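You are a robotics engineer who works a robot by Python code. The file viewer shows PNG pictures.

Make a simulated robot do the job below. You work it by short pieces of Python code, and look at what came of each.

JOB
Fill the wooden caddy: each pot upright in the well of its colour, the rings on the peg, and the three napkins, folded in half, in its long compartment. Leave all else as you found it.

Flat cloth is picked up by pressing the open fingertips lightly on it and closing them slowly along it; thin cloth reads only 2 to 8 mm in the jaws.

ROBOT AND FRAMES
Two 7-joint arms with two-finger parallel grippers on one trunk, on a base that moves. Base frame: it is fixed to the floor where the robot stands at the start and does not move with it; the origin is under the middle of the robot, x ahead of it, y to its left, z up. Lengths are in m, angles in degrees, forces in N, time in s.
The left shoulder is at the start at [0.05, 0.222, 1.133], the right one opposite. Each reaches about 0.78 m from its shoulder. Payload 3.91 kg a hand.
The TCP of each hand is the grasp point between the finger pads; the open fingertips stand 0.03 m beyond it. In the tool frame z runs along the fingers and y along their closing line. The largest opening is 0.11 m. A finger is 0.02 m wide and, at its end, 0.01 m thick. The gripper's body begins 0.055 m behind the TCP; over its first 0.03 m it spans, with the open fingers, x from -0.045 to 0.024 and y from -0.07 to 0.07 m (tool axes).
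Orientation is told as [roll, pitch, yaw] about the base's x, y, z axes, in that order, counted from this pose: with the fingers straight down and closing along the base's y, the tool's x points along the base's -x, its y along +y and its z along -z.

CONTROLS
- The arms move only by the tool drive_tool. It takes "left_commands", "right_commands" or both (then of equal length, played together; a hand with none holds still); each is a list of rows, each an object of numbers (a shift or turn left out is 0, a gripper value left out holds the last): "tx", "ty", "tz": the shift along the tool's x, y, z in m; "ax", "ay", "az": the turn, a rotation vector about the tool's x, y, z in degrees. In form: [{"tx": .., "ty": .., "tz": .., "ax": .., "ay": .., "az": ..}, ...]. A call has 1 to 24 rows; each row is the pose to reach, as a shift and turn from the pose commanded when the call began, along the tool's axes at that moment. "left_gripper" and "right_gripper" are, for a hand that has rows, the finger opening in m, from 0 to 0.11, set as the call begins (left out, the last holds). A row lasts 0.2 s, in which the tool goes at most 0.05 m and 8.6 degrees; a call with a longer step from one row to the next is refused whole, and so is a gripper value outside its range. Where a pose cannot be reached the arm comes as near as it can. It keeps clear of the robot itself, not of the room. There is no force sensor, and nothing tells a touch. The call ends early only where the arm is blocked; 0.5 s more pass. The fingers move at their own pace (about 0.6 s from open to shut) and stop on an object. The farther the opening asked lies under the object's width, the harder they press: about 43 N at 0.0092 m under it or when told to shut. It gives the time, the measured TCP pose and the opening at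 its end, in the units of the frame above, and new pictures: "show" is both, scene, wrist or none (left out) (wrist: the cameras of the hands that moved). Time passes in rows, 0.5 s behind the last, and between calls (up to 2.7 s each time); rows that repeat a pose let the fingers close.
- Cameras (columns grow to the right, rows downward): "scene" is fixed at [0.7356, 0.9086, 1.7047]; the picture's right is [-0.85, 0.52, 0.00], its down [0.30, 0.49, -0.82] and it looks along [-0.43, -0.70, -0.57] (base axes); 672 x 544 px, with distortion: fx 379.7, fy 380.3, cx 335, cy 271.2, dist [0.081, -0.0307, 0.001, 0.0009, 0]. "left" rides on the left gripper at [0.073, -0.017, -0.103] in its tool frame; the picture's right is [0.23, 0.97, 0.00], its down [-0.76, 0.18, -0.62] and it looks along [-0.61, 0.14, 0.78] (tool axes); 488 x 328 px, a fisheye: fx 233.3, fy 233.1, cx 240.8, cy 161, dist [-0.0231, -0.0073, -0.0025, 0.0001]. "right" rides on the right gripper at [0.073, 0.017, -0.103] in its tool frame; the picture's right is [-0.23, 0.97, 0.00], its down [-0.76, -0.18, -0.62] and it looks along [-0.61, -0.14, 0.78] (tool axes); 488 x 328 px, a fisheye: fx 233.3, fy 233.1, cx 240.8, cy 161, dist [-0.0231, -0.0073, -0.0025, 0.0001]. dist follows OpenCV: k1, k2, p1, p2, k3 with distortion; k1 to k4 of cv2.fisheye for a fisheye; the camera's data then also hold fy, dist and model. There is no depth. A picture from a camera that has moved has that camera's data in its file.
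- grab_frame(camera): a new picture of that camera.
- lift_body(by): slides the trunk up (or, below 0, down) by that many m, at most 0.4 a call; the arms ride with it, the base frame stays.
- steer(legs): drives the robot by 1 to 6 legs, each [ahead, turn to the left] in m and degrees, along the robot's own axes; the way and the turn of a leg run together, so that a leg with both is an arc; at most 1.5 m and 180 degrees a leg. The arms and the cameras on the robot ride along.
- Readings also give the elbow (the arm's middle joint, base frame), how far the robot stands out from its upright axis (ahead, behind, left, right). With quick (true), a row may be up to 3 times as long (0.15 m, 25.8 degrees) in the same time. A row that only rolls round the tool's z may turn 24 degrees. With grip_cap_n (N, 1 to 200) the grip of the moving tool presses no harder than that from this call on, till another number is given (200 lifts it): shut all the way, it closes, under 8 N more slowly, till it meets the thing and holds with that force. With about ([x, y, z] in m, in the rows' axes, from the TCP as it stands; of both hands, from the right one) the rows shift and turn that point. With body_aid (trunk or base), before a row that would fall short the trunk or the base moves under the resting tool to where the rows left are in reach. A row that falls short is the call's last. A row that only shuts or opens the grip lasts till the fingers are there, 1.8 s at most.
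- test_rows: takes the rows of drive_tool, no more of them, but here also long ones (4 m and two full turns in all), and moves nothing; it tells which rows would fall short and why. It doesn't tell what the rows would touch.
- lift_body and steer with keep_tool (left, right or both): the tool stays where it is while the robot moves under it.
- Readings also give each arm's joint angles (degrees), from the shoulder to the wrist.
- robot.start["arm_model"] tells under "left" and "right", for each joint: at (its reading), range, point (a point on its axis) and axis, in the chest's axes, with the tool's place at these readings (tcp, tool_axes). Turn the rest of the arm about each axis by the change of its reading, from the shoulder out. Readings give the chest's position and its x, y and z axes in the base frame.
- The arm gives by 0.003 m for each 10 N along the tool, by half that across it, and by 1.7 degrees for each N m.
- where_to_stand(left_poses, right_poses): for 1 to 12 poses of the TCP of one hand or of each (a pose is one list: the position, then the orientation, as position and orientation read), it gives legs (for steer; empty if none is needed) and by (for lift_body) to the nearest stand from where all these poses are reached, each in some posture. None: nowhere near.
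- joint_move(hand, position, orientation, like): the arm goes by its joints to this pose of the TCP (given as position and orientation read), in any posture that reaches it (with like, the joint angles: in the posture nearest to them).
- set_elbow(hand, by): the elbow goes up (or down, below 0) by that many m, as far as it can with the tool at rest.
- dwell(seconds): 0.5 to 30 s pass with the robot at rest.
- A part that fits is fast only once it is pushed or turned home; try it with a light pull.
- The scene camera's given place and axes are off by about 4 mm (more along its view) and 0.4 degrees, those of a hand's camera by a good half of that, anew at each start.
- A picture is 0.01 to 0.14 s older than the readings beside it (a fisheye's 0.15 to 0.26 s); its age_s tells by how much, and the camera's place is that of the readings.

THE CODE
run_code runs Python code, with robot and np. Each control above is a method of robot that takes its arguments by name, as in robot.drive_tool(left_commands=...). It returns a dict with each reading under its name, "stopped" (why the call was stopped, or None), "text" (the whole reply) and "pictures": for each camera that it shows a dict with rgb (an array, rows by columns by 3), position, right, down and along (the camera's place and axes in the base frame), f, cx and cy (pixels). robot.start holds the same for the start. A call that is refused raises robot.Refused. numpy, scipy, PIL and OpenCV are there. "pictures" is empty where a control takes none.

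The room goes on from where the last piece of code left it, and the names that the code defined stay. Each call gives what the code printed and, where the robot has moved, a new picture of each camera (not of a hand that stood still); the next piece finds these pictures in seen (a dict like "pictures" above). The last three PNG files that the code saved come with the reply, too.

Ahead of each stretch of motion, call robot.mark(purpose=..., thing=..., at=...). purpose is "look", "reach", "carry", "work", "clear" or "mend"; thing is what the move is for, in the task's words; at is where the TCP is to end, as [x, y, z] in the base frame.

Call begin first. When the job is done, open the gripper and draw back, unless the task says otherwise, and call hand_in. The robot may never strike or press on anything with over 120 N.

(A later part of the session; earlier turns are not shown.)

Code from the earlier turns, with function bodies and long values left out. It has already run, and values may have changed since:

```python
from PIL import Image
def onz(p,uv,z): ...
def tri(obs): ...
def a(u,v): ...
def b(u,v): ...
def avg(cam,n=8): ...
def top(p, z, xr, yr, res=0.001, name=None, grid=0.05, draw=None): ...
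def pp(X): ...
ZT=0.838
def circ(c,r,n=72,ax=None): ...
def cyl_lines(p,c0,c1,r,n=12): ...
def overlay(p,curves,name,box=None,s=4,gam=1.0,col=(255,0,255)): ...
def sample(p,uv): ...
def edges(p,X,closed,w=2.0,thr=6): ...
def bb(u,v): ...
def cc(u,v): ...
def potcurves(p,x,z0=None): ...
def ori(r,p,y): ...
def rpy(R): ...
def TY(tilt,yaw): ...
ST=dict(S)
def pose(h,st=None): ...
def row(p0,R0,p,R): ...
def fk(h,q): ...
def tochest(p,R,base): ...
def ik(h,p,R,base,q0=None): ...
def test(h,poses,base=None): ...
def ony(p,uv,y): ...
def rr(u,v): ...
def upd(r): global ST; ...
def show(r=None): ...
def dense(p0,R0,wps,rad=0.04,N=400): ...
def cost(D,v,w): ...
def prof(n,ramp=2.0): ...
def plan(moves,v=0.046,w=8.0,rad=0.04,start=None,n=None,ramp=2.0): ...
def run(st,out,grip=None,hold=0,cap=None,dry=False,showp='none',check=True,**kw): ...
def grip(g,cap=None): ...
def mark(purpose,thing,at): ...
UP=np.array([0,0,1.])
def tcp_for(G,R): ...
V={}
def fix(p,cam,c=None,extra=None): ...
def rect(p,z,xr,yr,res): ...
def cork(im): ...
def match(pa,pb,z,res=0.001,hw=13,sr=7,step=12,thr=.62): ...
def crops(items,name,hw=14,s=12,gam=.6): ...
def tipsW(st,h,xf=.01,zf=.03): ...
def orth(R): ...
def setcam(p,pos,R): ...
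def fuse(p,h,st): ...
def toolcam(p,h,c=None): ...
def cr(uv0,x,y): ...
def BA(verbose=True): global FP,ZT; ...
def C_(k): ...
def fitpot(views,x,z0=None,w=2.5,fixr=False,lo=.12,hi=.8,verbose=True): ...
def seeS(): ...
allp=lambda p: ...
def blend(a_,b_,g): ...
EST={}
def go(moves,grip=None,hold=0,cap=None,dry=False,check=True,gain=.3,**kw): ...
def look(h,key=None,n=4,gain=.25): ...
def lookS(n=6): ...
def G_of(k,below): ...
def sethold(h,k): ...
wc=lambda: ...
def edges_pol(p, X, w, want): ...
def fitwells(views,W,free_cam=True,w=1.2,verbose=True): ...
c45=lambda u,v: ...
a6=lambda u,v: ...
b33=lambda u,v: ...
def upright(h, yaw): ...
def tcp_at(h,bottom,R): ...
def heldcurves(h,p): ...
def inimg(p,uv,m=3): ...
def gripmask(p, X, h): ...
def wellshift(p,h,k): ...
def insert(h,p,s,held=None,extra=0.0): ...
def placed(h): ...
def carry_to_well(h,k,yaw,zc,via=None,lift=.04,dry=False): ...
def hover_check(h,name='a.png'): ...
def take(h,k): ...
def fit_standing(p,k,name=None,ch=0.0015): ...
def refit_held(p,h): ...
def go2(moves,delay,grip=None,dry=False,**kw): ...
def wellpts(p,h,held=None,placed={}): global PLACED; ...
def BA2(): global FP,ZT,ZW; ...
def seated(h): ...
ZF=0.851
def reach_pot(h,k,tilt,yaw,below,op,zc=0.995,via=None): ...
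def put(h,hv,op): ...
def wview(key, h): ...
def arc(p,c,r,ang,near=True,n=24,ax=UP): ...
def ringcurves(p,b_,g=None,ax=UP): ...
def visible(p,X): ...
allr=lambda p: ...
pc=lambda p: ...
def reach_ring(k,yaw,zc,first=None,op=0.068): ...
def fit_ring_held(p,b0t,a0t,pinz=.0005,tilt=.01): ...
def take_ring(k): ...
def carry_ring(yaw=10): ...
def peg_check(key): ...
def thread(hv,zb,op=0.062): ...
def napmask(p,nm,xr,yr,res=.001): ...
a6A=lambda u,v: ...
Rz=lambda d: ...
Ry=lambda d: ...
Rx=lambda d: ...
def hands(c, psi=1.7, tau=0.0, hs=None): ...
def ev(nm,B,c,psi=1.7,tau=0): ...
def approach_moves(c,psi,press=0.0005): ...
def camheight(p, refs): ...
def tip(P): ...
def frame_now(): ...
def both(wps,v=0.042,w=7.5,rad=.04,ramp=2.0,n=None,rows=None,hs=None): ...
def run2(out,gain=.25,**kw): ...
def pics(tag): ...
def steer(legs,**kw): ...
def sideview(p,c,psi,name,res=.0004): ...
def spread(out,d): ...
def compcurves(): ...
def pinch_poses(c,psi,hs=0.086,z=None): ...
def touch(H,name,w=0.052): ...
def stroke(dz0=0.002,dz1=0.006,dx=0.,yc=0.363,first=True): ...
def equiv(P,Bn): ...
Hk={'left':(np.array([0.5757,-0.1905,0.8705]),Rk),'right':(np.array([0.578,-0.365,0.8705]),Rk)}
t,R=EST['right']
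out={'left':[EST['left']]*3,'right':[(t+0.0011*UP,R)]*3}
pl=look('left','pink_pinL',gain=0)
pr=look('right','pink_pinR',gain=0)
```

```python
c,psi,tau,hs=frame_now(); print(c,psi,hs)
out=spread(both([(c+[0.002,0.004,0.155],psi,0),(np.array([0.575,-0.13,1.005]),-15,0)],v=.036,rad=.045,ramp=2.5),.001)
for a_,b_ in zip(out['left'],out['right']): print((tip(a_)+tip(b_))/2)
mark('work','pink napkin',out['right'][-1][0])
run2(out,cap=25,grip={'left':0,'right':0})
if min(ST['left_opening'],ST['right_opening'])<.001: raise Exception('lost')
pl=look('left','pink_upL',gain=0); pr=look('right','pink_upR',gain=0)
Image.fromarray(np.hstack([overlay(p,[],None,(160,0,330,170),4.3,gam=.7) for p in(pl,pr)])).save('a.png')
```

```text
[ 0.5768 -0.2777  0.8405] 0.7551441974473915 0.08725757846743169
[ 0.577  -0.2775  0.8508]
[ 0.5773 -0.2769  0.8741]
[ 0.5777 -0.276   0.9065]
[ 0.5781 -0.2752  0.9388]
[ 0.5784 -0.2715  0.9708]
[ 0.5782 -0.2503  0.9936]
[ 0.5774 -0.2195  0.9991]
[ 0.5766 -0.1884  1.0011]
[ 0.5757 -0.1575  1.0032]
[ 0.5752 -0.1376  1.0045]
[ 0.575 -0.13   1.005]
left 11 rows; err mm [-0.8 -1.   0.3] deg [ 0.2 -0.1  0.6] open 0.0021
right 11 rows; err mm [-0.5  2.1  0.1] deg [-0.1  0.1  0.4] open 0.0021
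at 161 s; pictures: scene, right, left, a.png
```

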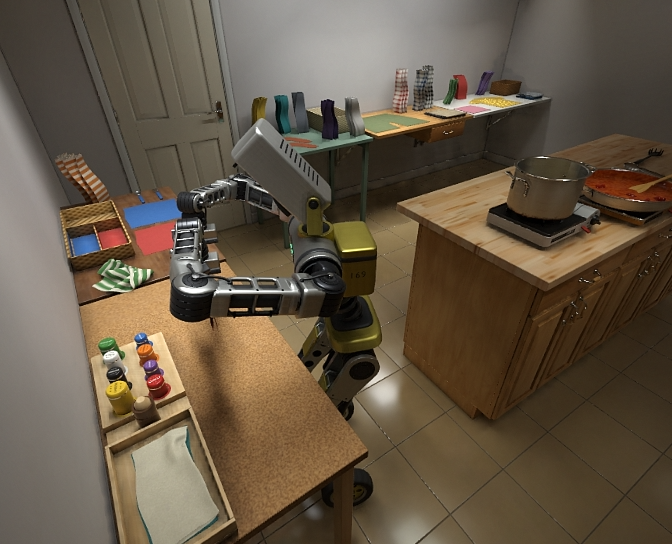

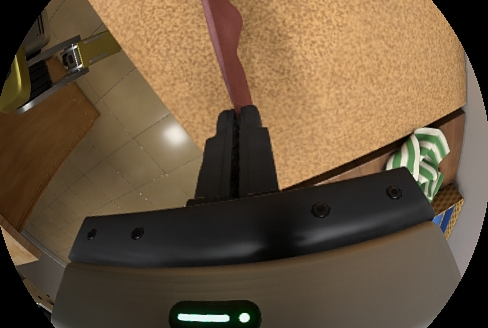

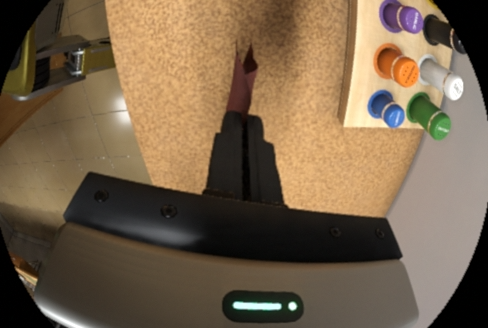

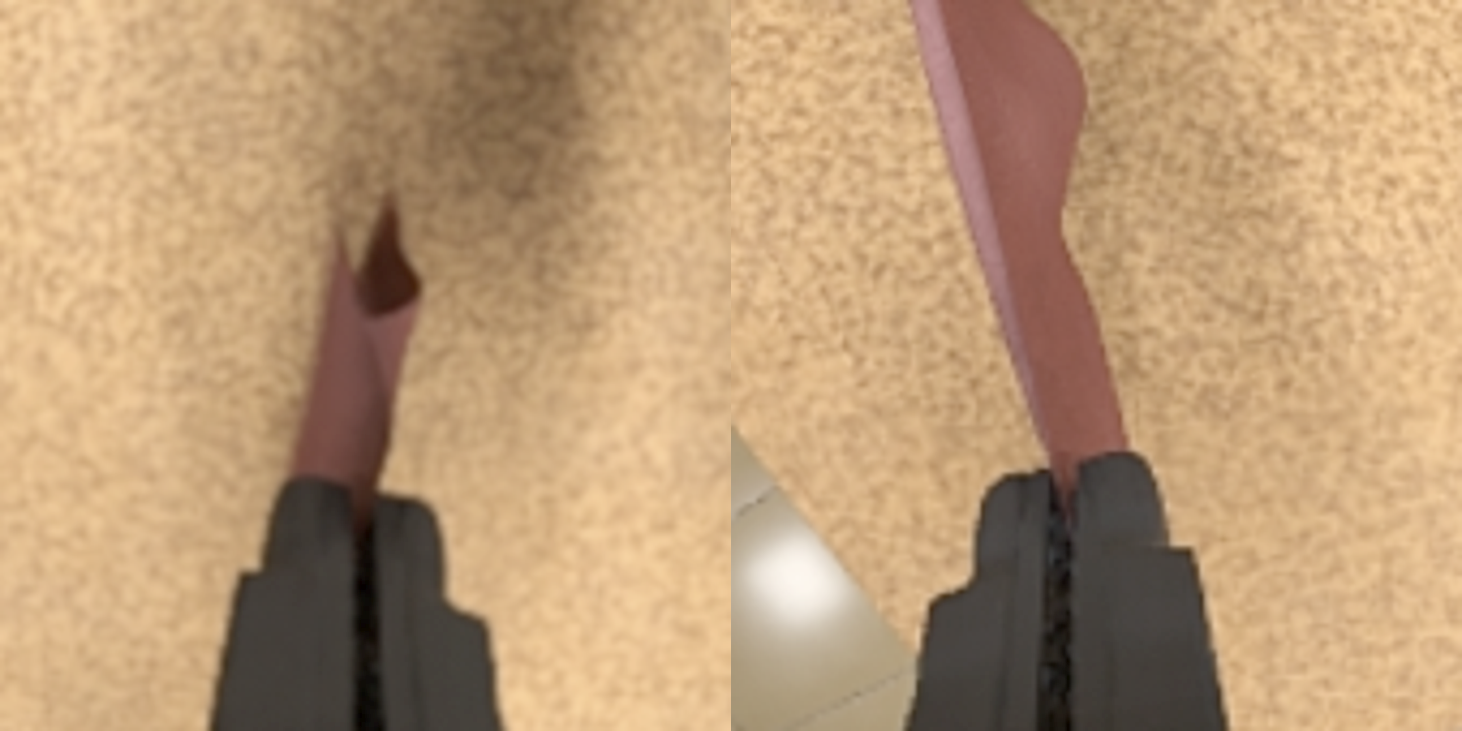

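```python
print(frame_now())
import inspect
print({k:ST[k] for k in ST if k not in ('pictures','text')})
```

```text
(array([ 0.5748, -0.1299,  1.0051]), np.float64(-15.047006777330369), np.float64(-0.00012316274970848877), np.float64(0.08740035032902092))
{'stopped': None, 't': 160.7, 'left_position': [0.5969, -0.0462, 1.0353], 'left_orientation': [0.1, 0.2, -104.4], 'left_opening': 0.0021, 'left_joint angles': [106.3, 16.2, -91.3, 101.4, 105.9, -90.3, 2.6], 'left_elbow': [0.663, 0.2307, 1.2185], 'right_position': [0.5518, -0.2127, 1.0351], 'right_orientation': [-0.1, -0.1, -104.6], 'right_opening': 0.0021, 'right_joint angles': [95.4, 46.1, -79.0, 112.3, -80.8, 102.3, -29.9], 'right_elbow': [0.3403, -0.4006, 1.1621], 'trunk travel left (down, up)': [-0.379, 0.103], 'robot x, y, heading': [0.251, 0.0961, -22.2], 'stands out': [0.453, 0.293, 0.336, 0.486], 'chest position': [0.2501, 0.0938, 1.1374], 'chest axes': [[0.9271, -0.3749, 0.0], [0.3749, 0.9271, -0.0001], [0.0001, 0.0, 1.0]], 'arm_model': {'left': {'at': [124.15, 24.23, -101.81, 97.53, 120.95, -89.29, 69.93], 'range': [[-66.0, 170.0], [-23.0, 147.0], [-147.0, 147.0], [2.0, 144.0], [-164.0, 164.0], [-115.0, 115.0], [-172.0, 172.0]], 'point': [[0.05, 0.1578, 0.0], [0.05, 0.2222, 0.0], [0.1174, 0.2589, 0.0457], [0.2835, 0.3265, 0.1535], [0.3314, 0.2458, 0.1627], [0.3989, 0.062, 0.1605], [0.399, 0.0619, 0.1055]], 'axis': [[0.0, -1.0, 0.0], [-0.5614, 0.0, 0.8276], [-0.7547, -0.4103, -0.5119], [0.48, 0.1867, -0.8572], [-0.3446, 0.9387, 0.0115], [-0.9387, -0.3446, -0.0007], [-0.0009, 0.0005, 1.0]], 'slides': [False, False, False, False, False, False, False], 'tcp': [0.3991, 0.0619, -0.0295], 'tool_axes': [[-1.0, -0.0016, -0.0009], [-0.0016, 1.0, -0.0005], [0.0009, -0.0005, -1.0]]}, 'right': {'at': [81.69, 56.23, -55.46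, 124.82, -77.37, 115.16, -109.99], 'range': [[-66.0, 170.0], [-23.0, 147.0], [-147.0, 147.0], [2.0, 144.0], [-164.0, 164.0], [-115.0, 115.0], [-172.0, 172.0]], 'point': [[0.05, -0.1578, 0.0], [0.05, -0.2222, 0.0], [0.0991, -0.2965, -0.0072], [0.2289, -0.4605, -0.0147], [0.2751, -0.3905, 0.0285], [0.3357, -0.2239, 0.1118], [0.3357, -0.2239, 0.0568]], 'axis': [[0.0, -1.0, 0.0], [-0.1445, 0.0, -0.9895], [0.55, -0.8313, -0.0803], [-0.3473, -0.3152, 0.8832], [0.3094, 0.8506, 0.4252], [-0.9398, 0.3418, -0.0001], [0.0001, 0.0, -1.0]], 'slides': [False, False, False, False, False, False, False], 'tcp': [0.3357, -0.2239, -0.0782], 'tool_axes': [[-1.0, 0.0001, -0.0001], [0.0001, 1.0, 0.0], [0.0001, 0.0, -1.0]]}}, "left joints allow a turn about the tool's z of": [170.0, -200.0], "right joints allow a turn about the tool's z of": [200.0, -140.0]}
at 161 s; pictures: none, as the robot has not moved
```

```python
mark('carry','pink napkin',[0.66,0.07,1.035])
r=steer([[0,40.4]])
print(frame_now())
pl,pr,ps=pics('pink_turn')
```

```text
pred err [-0.7  1.2  0.2]
None
left [0.6037, 0.2161, 1.0346] [0.1, 0.3, -63.7] open 0.0024 q [106.2, 16.2, -91.3, 101.4, 105.8, -90.3, 2.6] elb [0.4693, 0.4698, 1.2177]
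right [0.678, 0.0577, 1.0358] [0.0, 0.0, -63.8] open 0.0018 q [95.3, 46.3, -78.9, 112.3, -80.8, 102.2, -30.1] elb [0.6407, -0.2223, 1.1619]
t 163.5 base [0.2488, 0.0945, 18.7] chest [0.2501, 0.0935, 1.1374] stopped None
(array([0.6411, 0.1365, 1.0051]), np.float64(25.704886271085336), np.float64(0.009604238535239845), np.float64(0.08743099031024722))
at 165 s; pictures: scene, right, left, a.png, b.png
```

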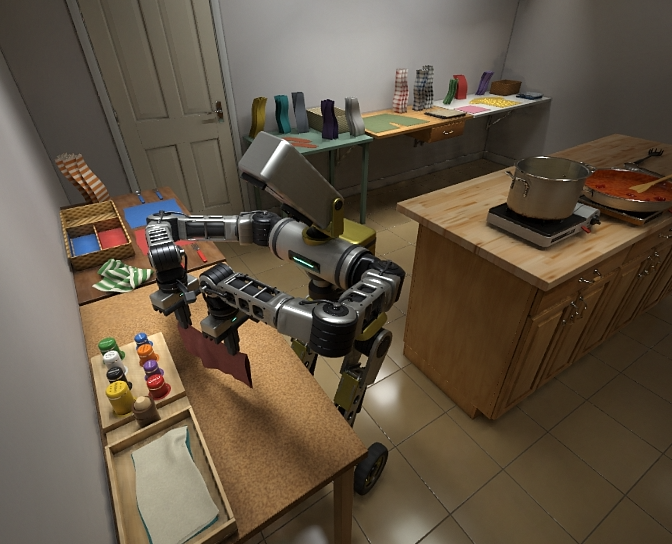

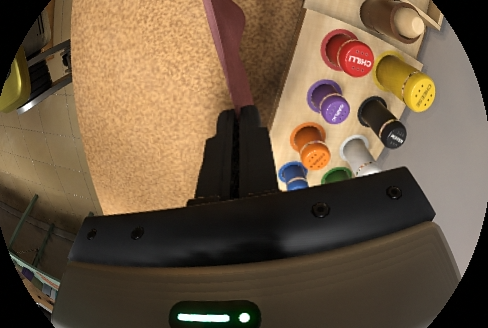

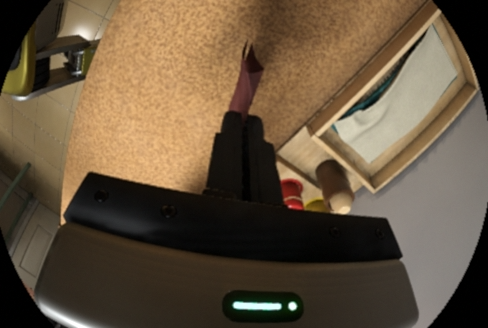

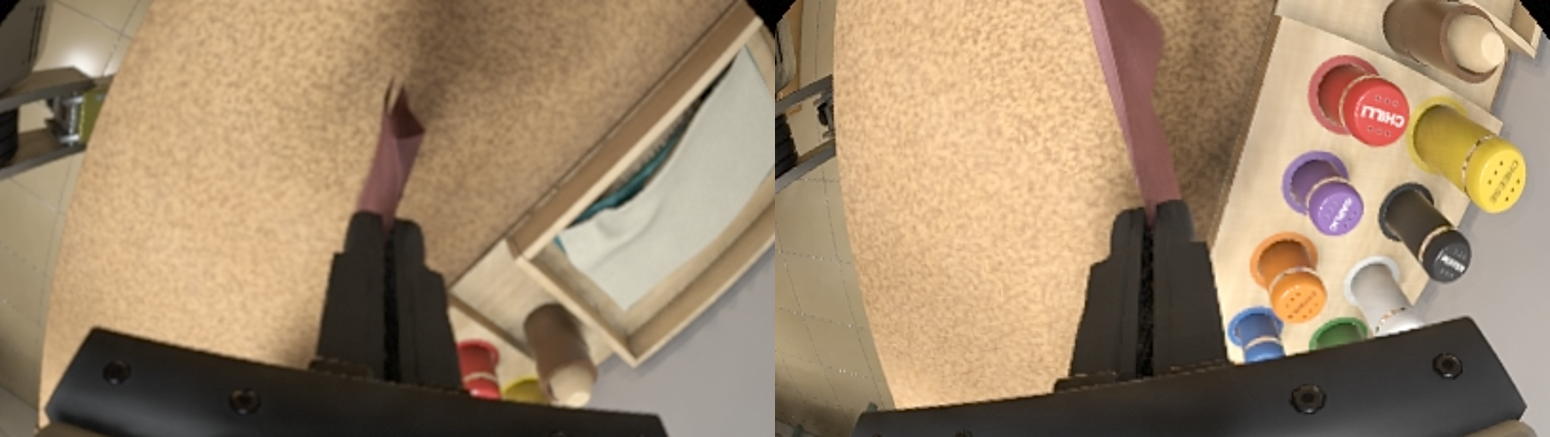

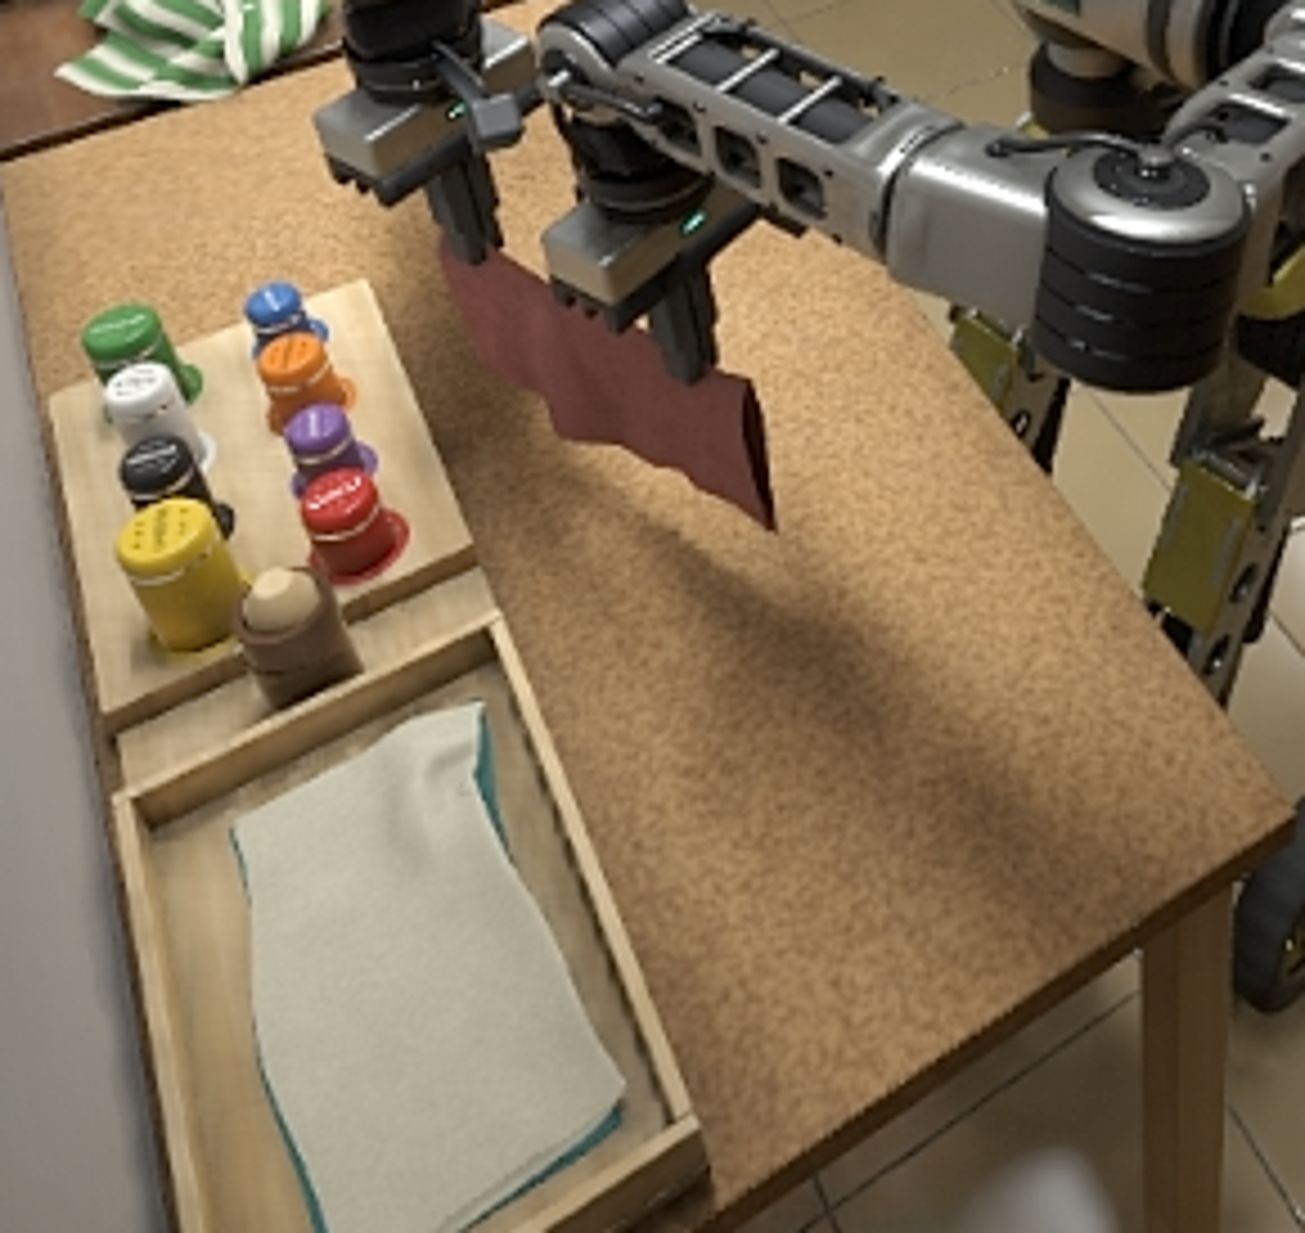

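```python
out=both([((0.66,0.345,1.015),4,8),((0.85,0.364,1.012),1.7,32),((0.887,0.364,0.994),1.7,35)],rad=.06,ramp=3)
print(len(out['left']))
for (a,_),(b,_) in zip(out['left'],out['right']): print(a.round(3),b.round(3))
mark('carry','pink napkin',out['right'][-1][0])
run2(out)
print(frame_now())
pl,pr,ps=pics('pink_over')
```

```text
13
[0.606 0.227 1.035] [0.678 0.068 1.036]
[0.611 0.252 1.036] [0.676 0.09  1.037]
[0.619 0.291 1.038] [0.674 0.125 1.039]
[0.627 0.331 1.04 ] [0.67  0.162 1.041]
[0.636 0.372 1.041] [0.667 0.2   1.043]
[0.653 0.41  1.043] [0.672 0.236 1.044]
[0.686 0.433 1.043] [0.698 0.259 1.044]
[0.725 0.44  1.042] [0.735 0.265 1.043]
[0.765 0.444 1.04 ] [0.773 0.269 1.041]
[0.805 0.448 1.039] [0.811 0.273 1.039]
[0.839 0.451 1.032] [0.845 0.276 1.033]
[0.859 0.451 1.023] [0.865 0.276 1.023]
[0.867 0.451 1.018] [0.872 0.276 1.019]
left 13 rows; err mm [-0.4  0.7 -1.1] deg [-0.   0.2  0.1] open 0.0024
right 13 rows; err mm [-2.1  2.8  0.7] deg [ 0.1 -0.   0.3] open 0.0018
(array([0.8867, 0.3645, 0.9939]), np.float64(1.5290226990688554), np.float64(34.9746825426102), np.float64(0.0871426901319678))
at 168 s; pictures: scene, right, left, a.png, b.png
```

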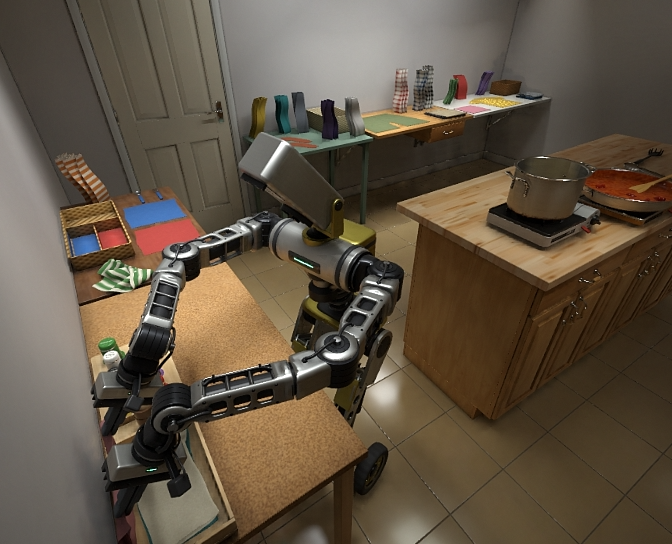

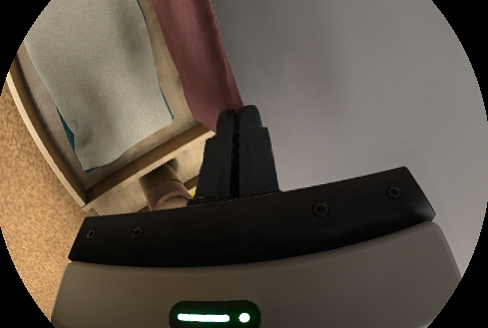

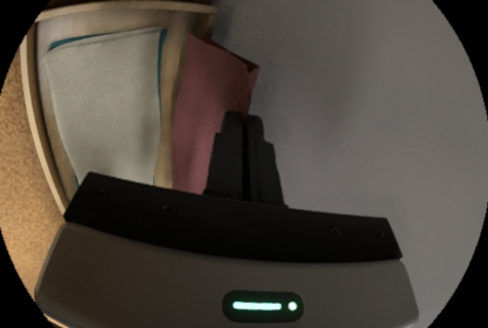

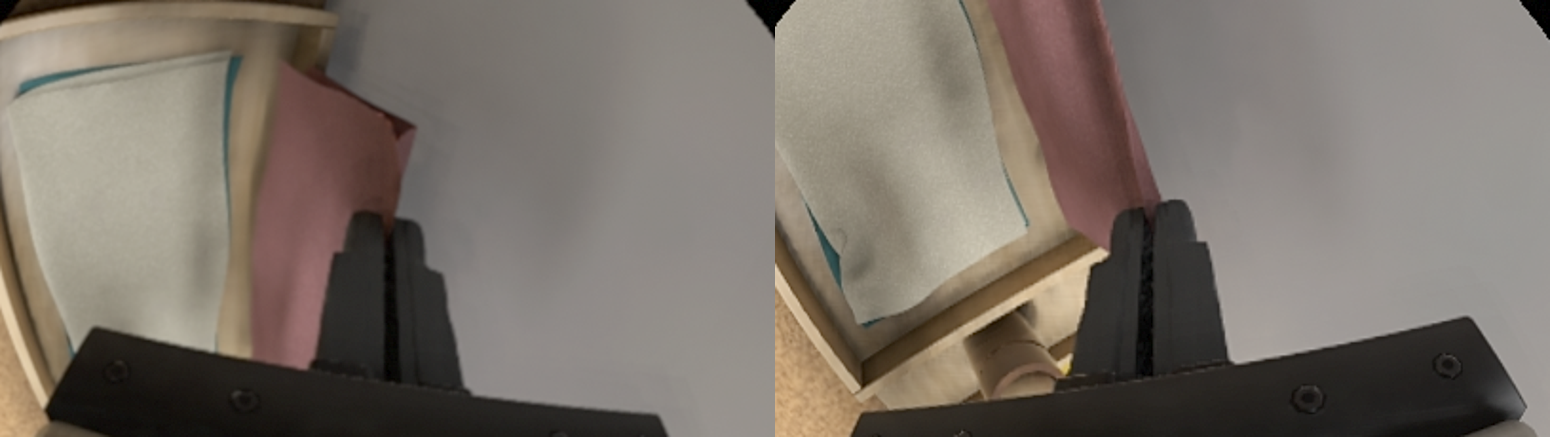

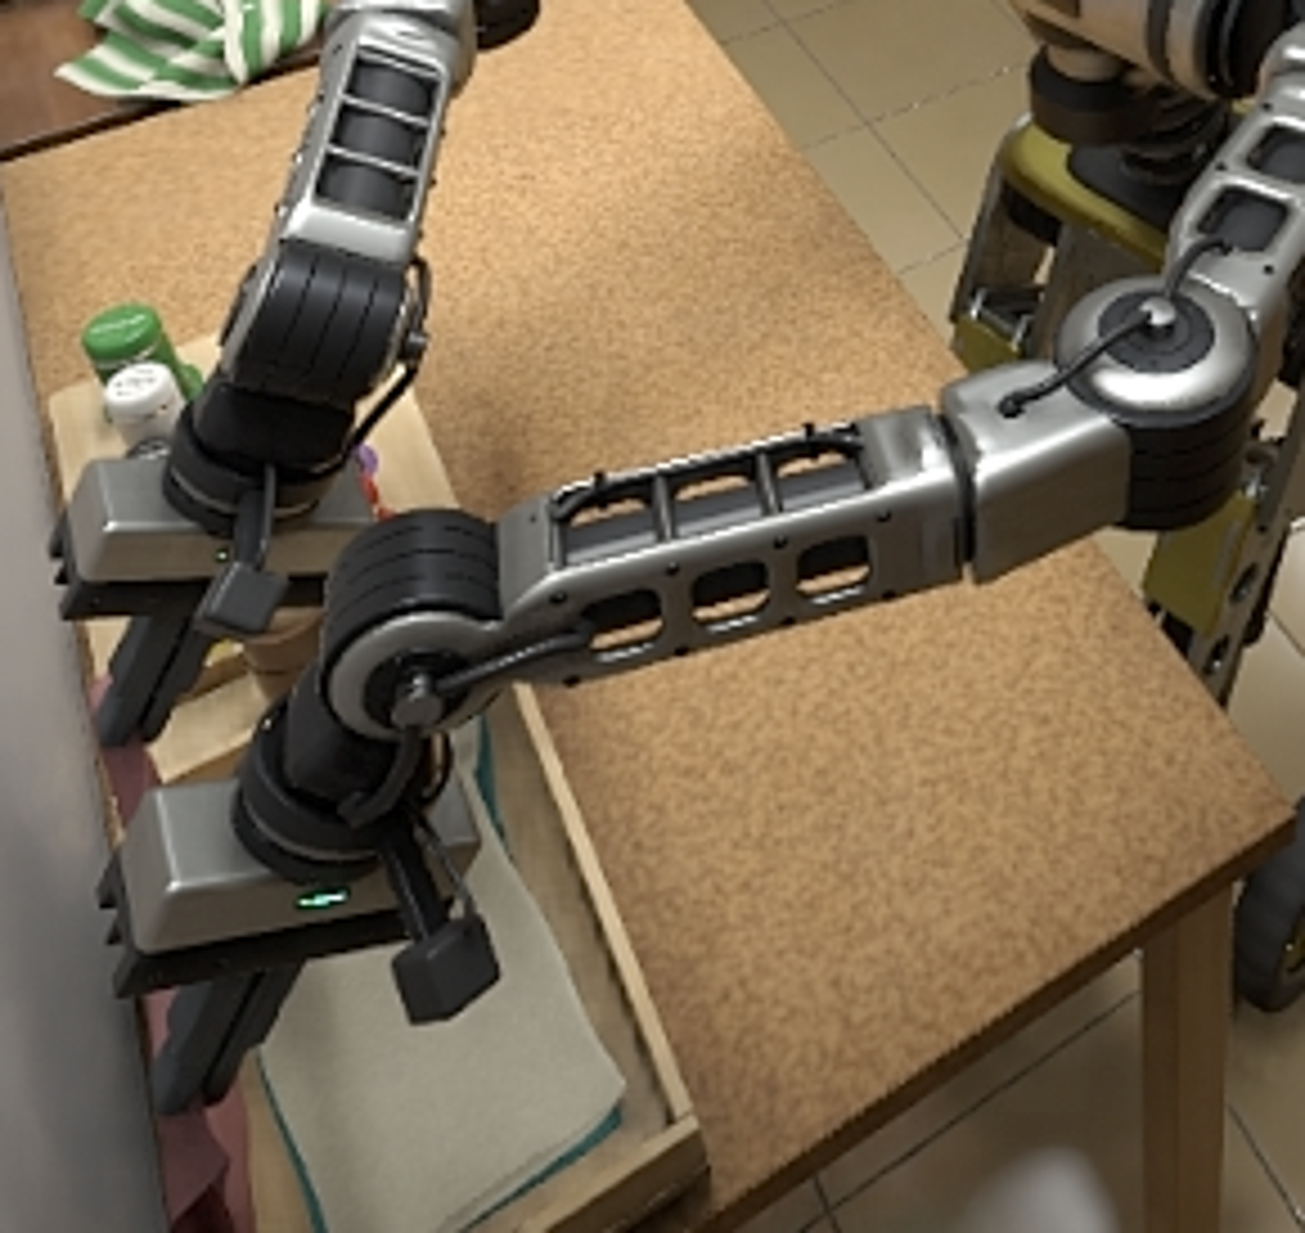

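```python
print(list(V.keys())[-40:])
pl=look('left','pink_over2L',gain=0); pr=look('right','pink_over2R',gain=0)
ks=[k for k in V if 'over' in k]
print(ks)
rows_=[]
for tag in [k[:-1] for k in ks if k.endswith('L')][-4:]:
    rows_.append(np.hstack([overlay(V[tag+s],[],None,(40,0,448,200),1.7,gam=.6) for s in 'LR']))
Image.fromarray(np.vstack(rows_)).save('a.png')
```

```text
['teal_laidL', 'teal_laidR', 'teal_laidS', 'teal_openL', 'teal_openR', 'teal_openS', 'white_hovL', 'white_hovR', 'white_touchleft', 'white_touchright', 'white_pinL', 'white_pinR', 'white_4L', 'white_4R', 'white_upL', 'white_upR', 'white_startL', 'white_startR', 'white_laidL', 'white_laidR', 'white_laidS', 'white_openL', 'white_openR', 'white_outL', 'white_outR', 'pink_hiL', 'pink_hiR', 'pink_touchleft', 'pink_touchright', 'pink_touch2', 'pink_pinL', 'pink_pinR', 'pink_upL', 'pink_upR', 'pink_turnL', 'pink_turnR', 'pink_turnS', 'pink_overL', 'pink_overR', 'pink_overS']
['purple_hover', 'yellow_hover', 'white_hover', 'red_hover', 'blue_hover', 'green_hover', 'orange_hover', 'A_hover', 'B_hover', 'C_hover', 'pink_overL', 'pink_overR', 'pink_overS', 'pink_over2L', 'pink_over2R']
at 168 s; pictures: a.png
```

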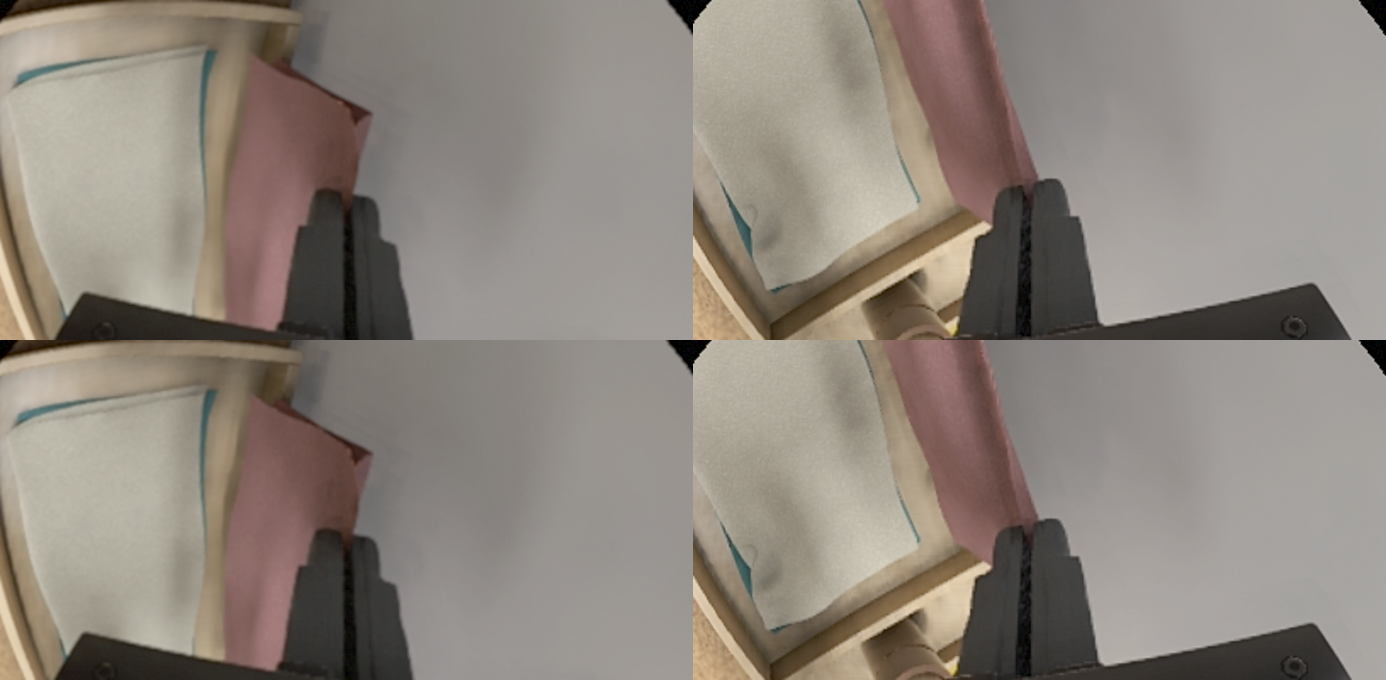

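```python
rows_=[]
for tag in [k[:-1] for k in V if k.endswith('startL')]+['pink_over2']:
    print(tag, V[tag+'L']['position'], V[tag+'R']['position'])
    rows_.append(np.hstack([overlay(V[tag+s],[],None,(40,0,448,200),1.7,gam=.6) for s in 'LR']))
Image.fromarray(np.vstack(rows_)).save('a.png')
# hem lines at several x overlaid
z=0.994-0.112
cur=[np.array([[x-(y-0.363)*0.03,y,z] for y in np.linspace(0.24,0.49,20)]) for x in (0.88,0.909)]
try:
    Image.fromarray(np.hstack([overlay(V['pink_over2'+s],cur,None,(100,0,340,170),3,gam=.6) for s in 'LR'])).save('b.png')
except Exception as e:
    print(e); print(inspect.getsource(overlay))
```

```text
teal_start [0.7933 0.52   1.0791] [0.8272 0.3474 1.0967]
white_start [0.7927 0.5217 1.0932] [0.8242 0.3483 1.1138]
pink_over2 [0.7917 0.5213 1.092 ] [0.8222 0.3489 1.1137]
at 168 s; pictures: a.png, b.png
```

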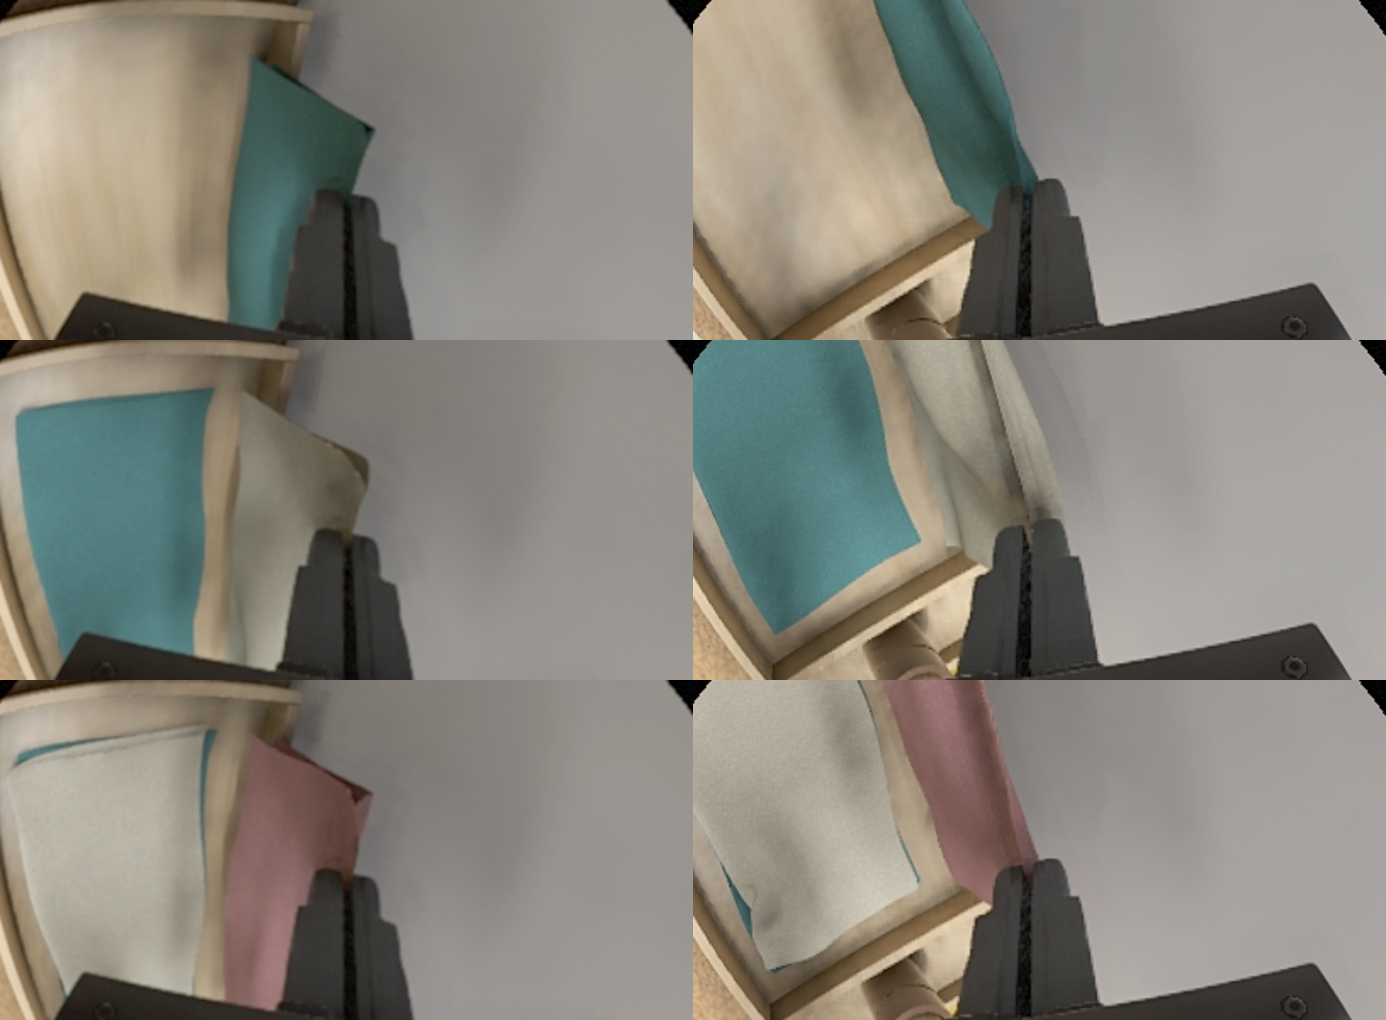

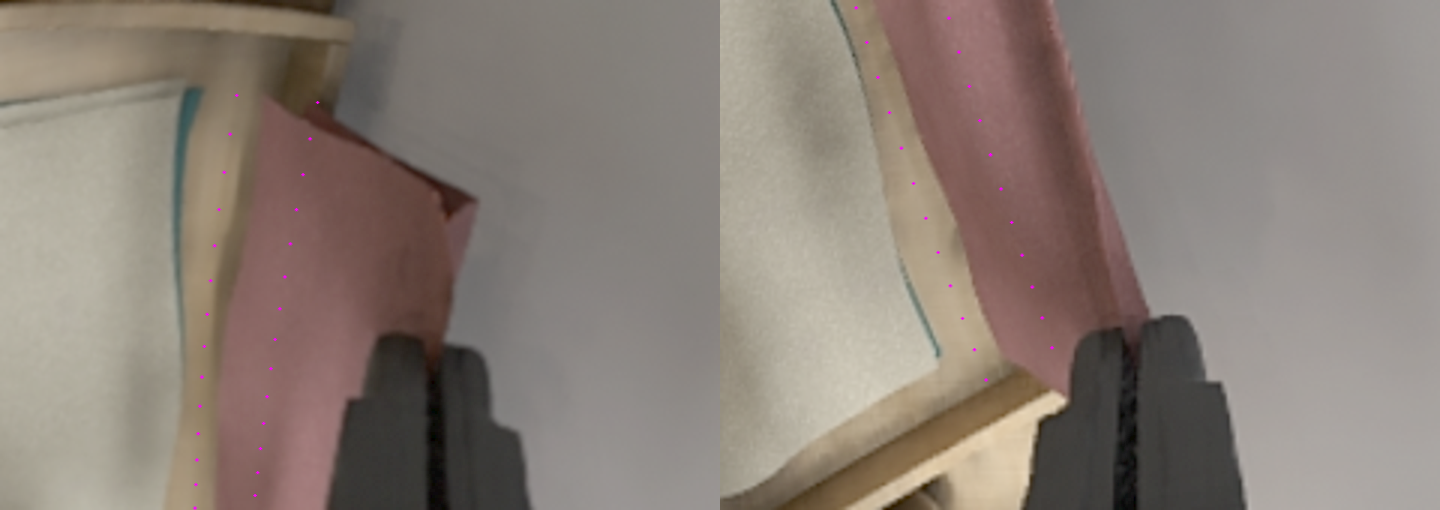

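```python
P=[(0.884,.134,35),(0.884,.120,35),(0.874,.108,35),(0.856,.098,33),(0.830,.080,30),(0.802,.056,26),(0.782,.036,22),(0.772,.026,20),(0.770,.023,20)]
out=both(None,rows=[((x,0.364,ZF+h),1.7,t_) for x,h,t_ in P])
mark('carry','pink napkin',out['right'][-1][0])
run2(out)
print(frame_now())
pl,pr,ps=pics('pink_laid')
Image.fromarray(np.hstack([top(p,ZF+.012,(0.70,0.94),(0.19,0.54),0.0005) for p in (pl,pr)])).save('c.png')
```

```text
left 9 rows; err mm [-0.3  1.3 -1.1] deg [0.1 0.1 0.1] open 0.0024
right 9 rows; err mm [-1.3 -0.4  1.3] deg [ 0.1 -0.1  0.1] open 0.0018
(array([0.7698, 0.3641, 0.874 ]), np.float64(1.673210222240909), np.float64(19.99944551168499), np.float64(0.0873585004673147))
at 171 s; pictures: scene, right, left, a.png, b.png, c.png
```

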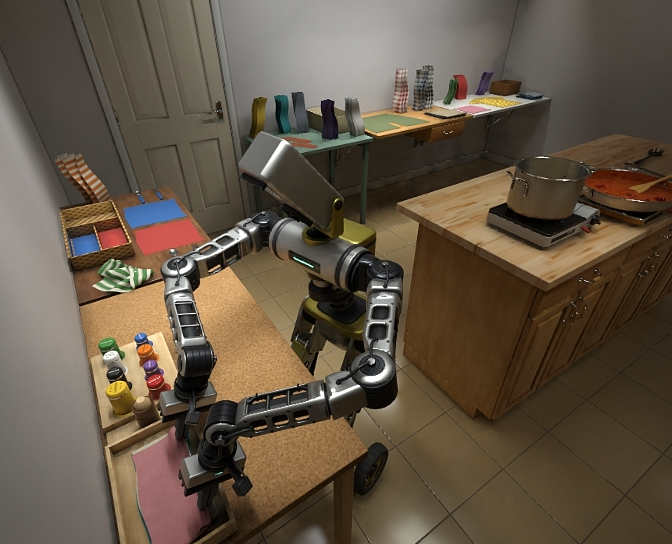

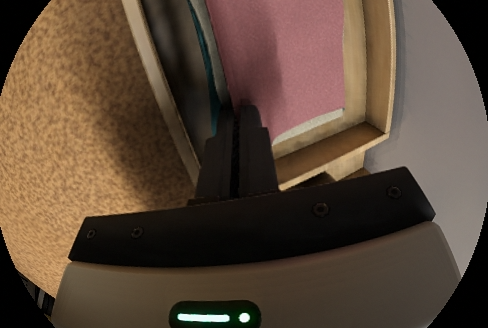

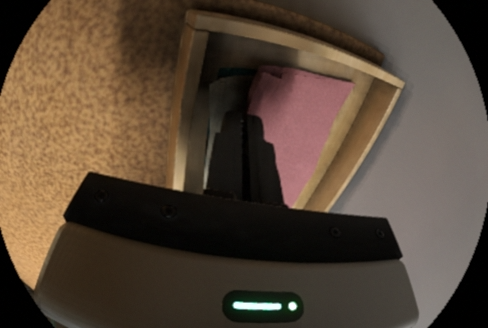

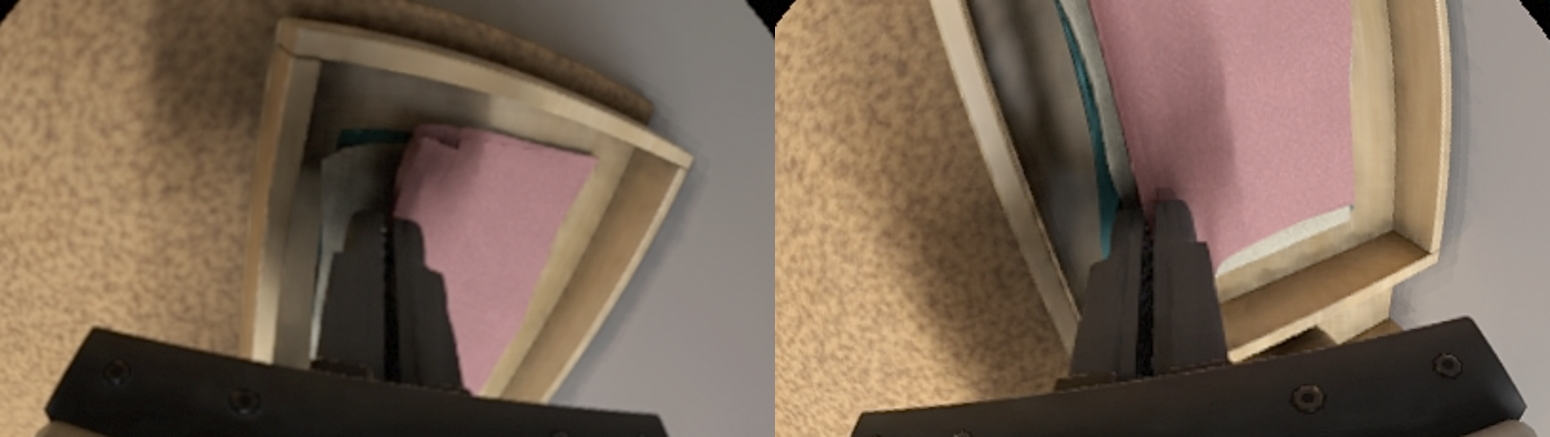

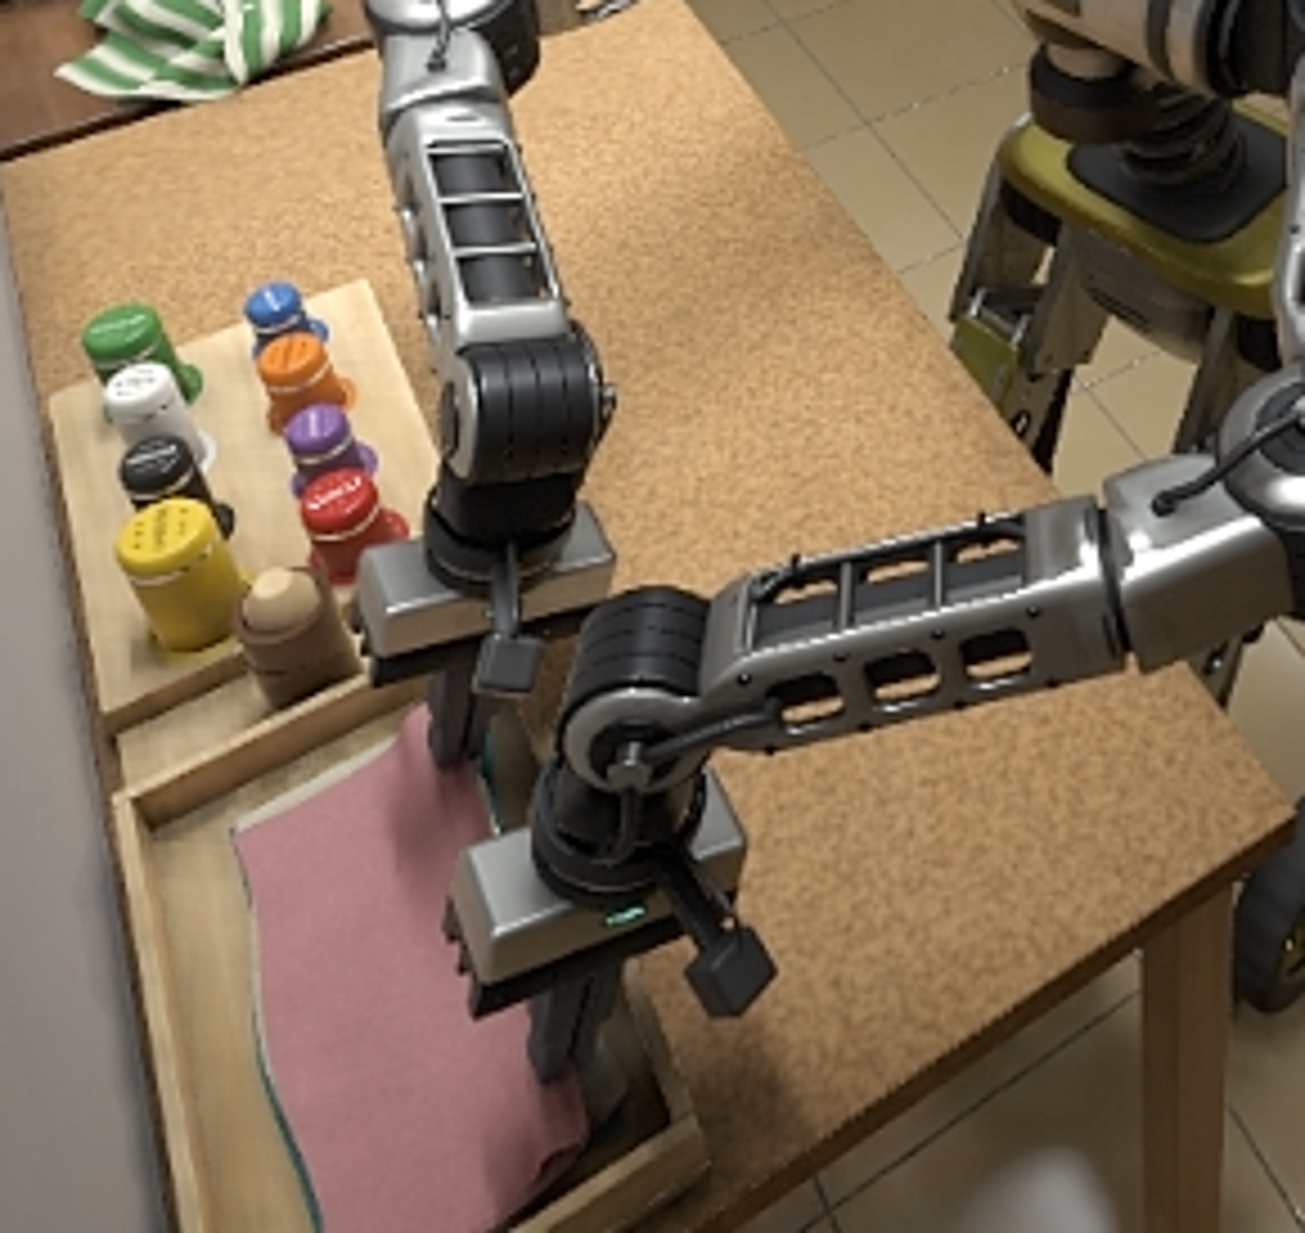

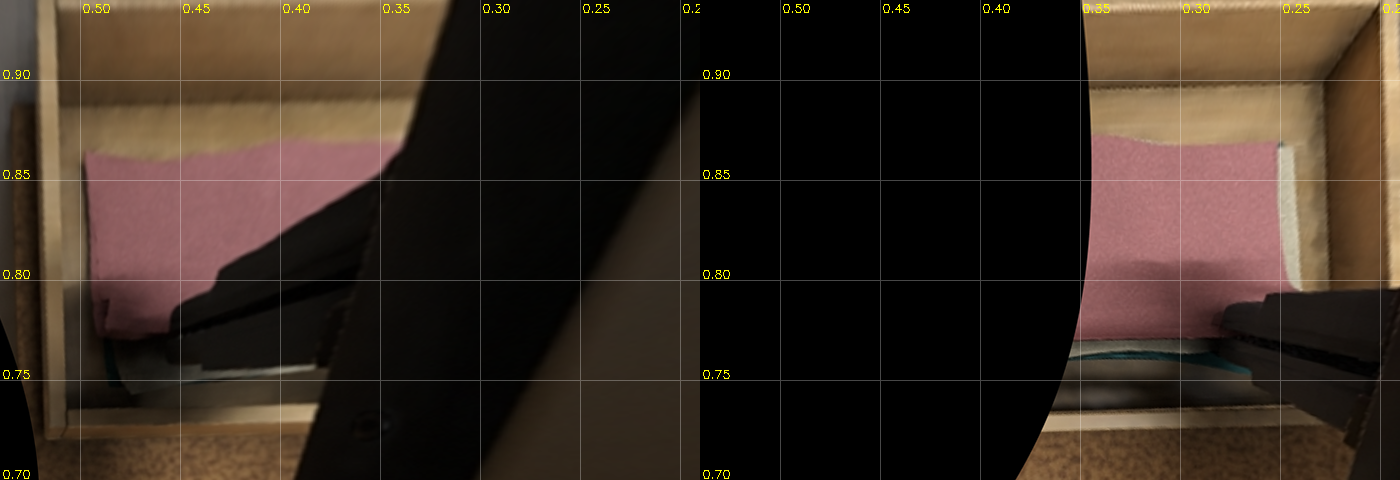

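```python
pl=look('left','pink_laid2L',gain=0)
ps=lookS(6)
rows_=[overlay(V[k],[],None,(200,40,380,160),4,gam=.6) for k in ('teal_laidL','white_laidL','pink_laid2L','white_openL')]
Image.fromarray(np.vstack([np.hstack(rows_[:2]),np.hstack(rows_[2:])])).save('a.png')
overlay(ps,[],'b.png',(150,480,240,544),12,gam=.6)
```

```text
at 171 s; pictures: a.png, b.png
```

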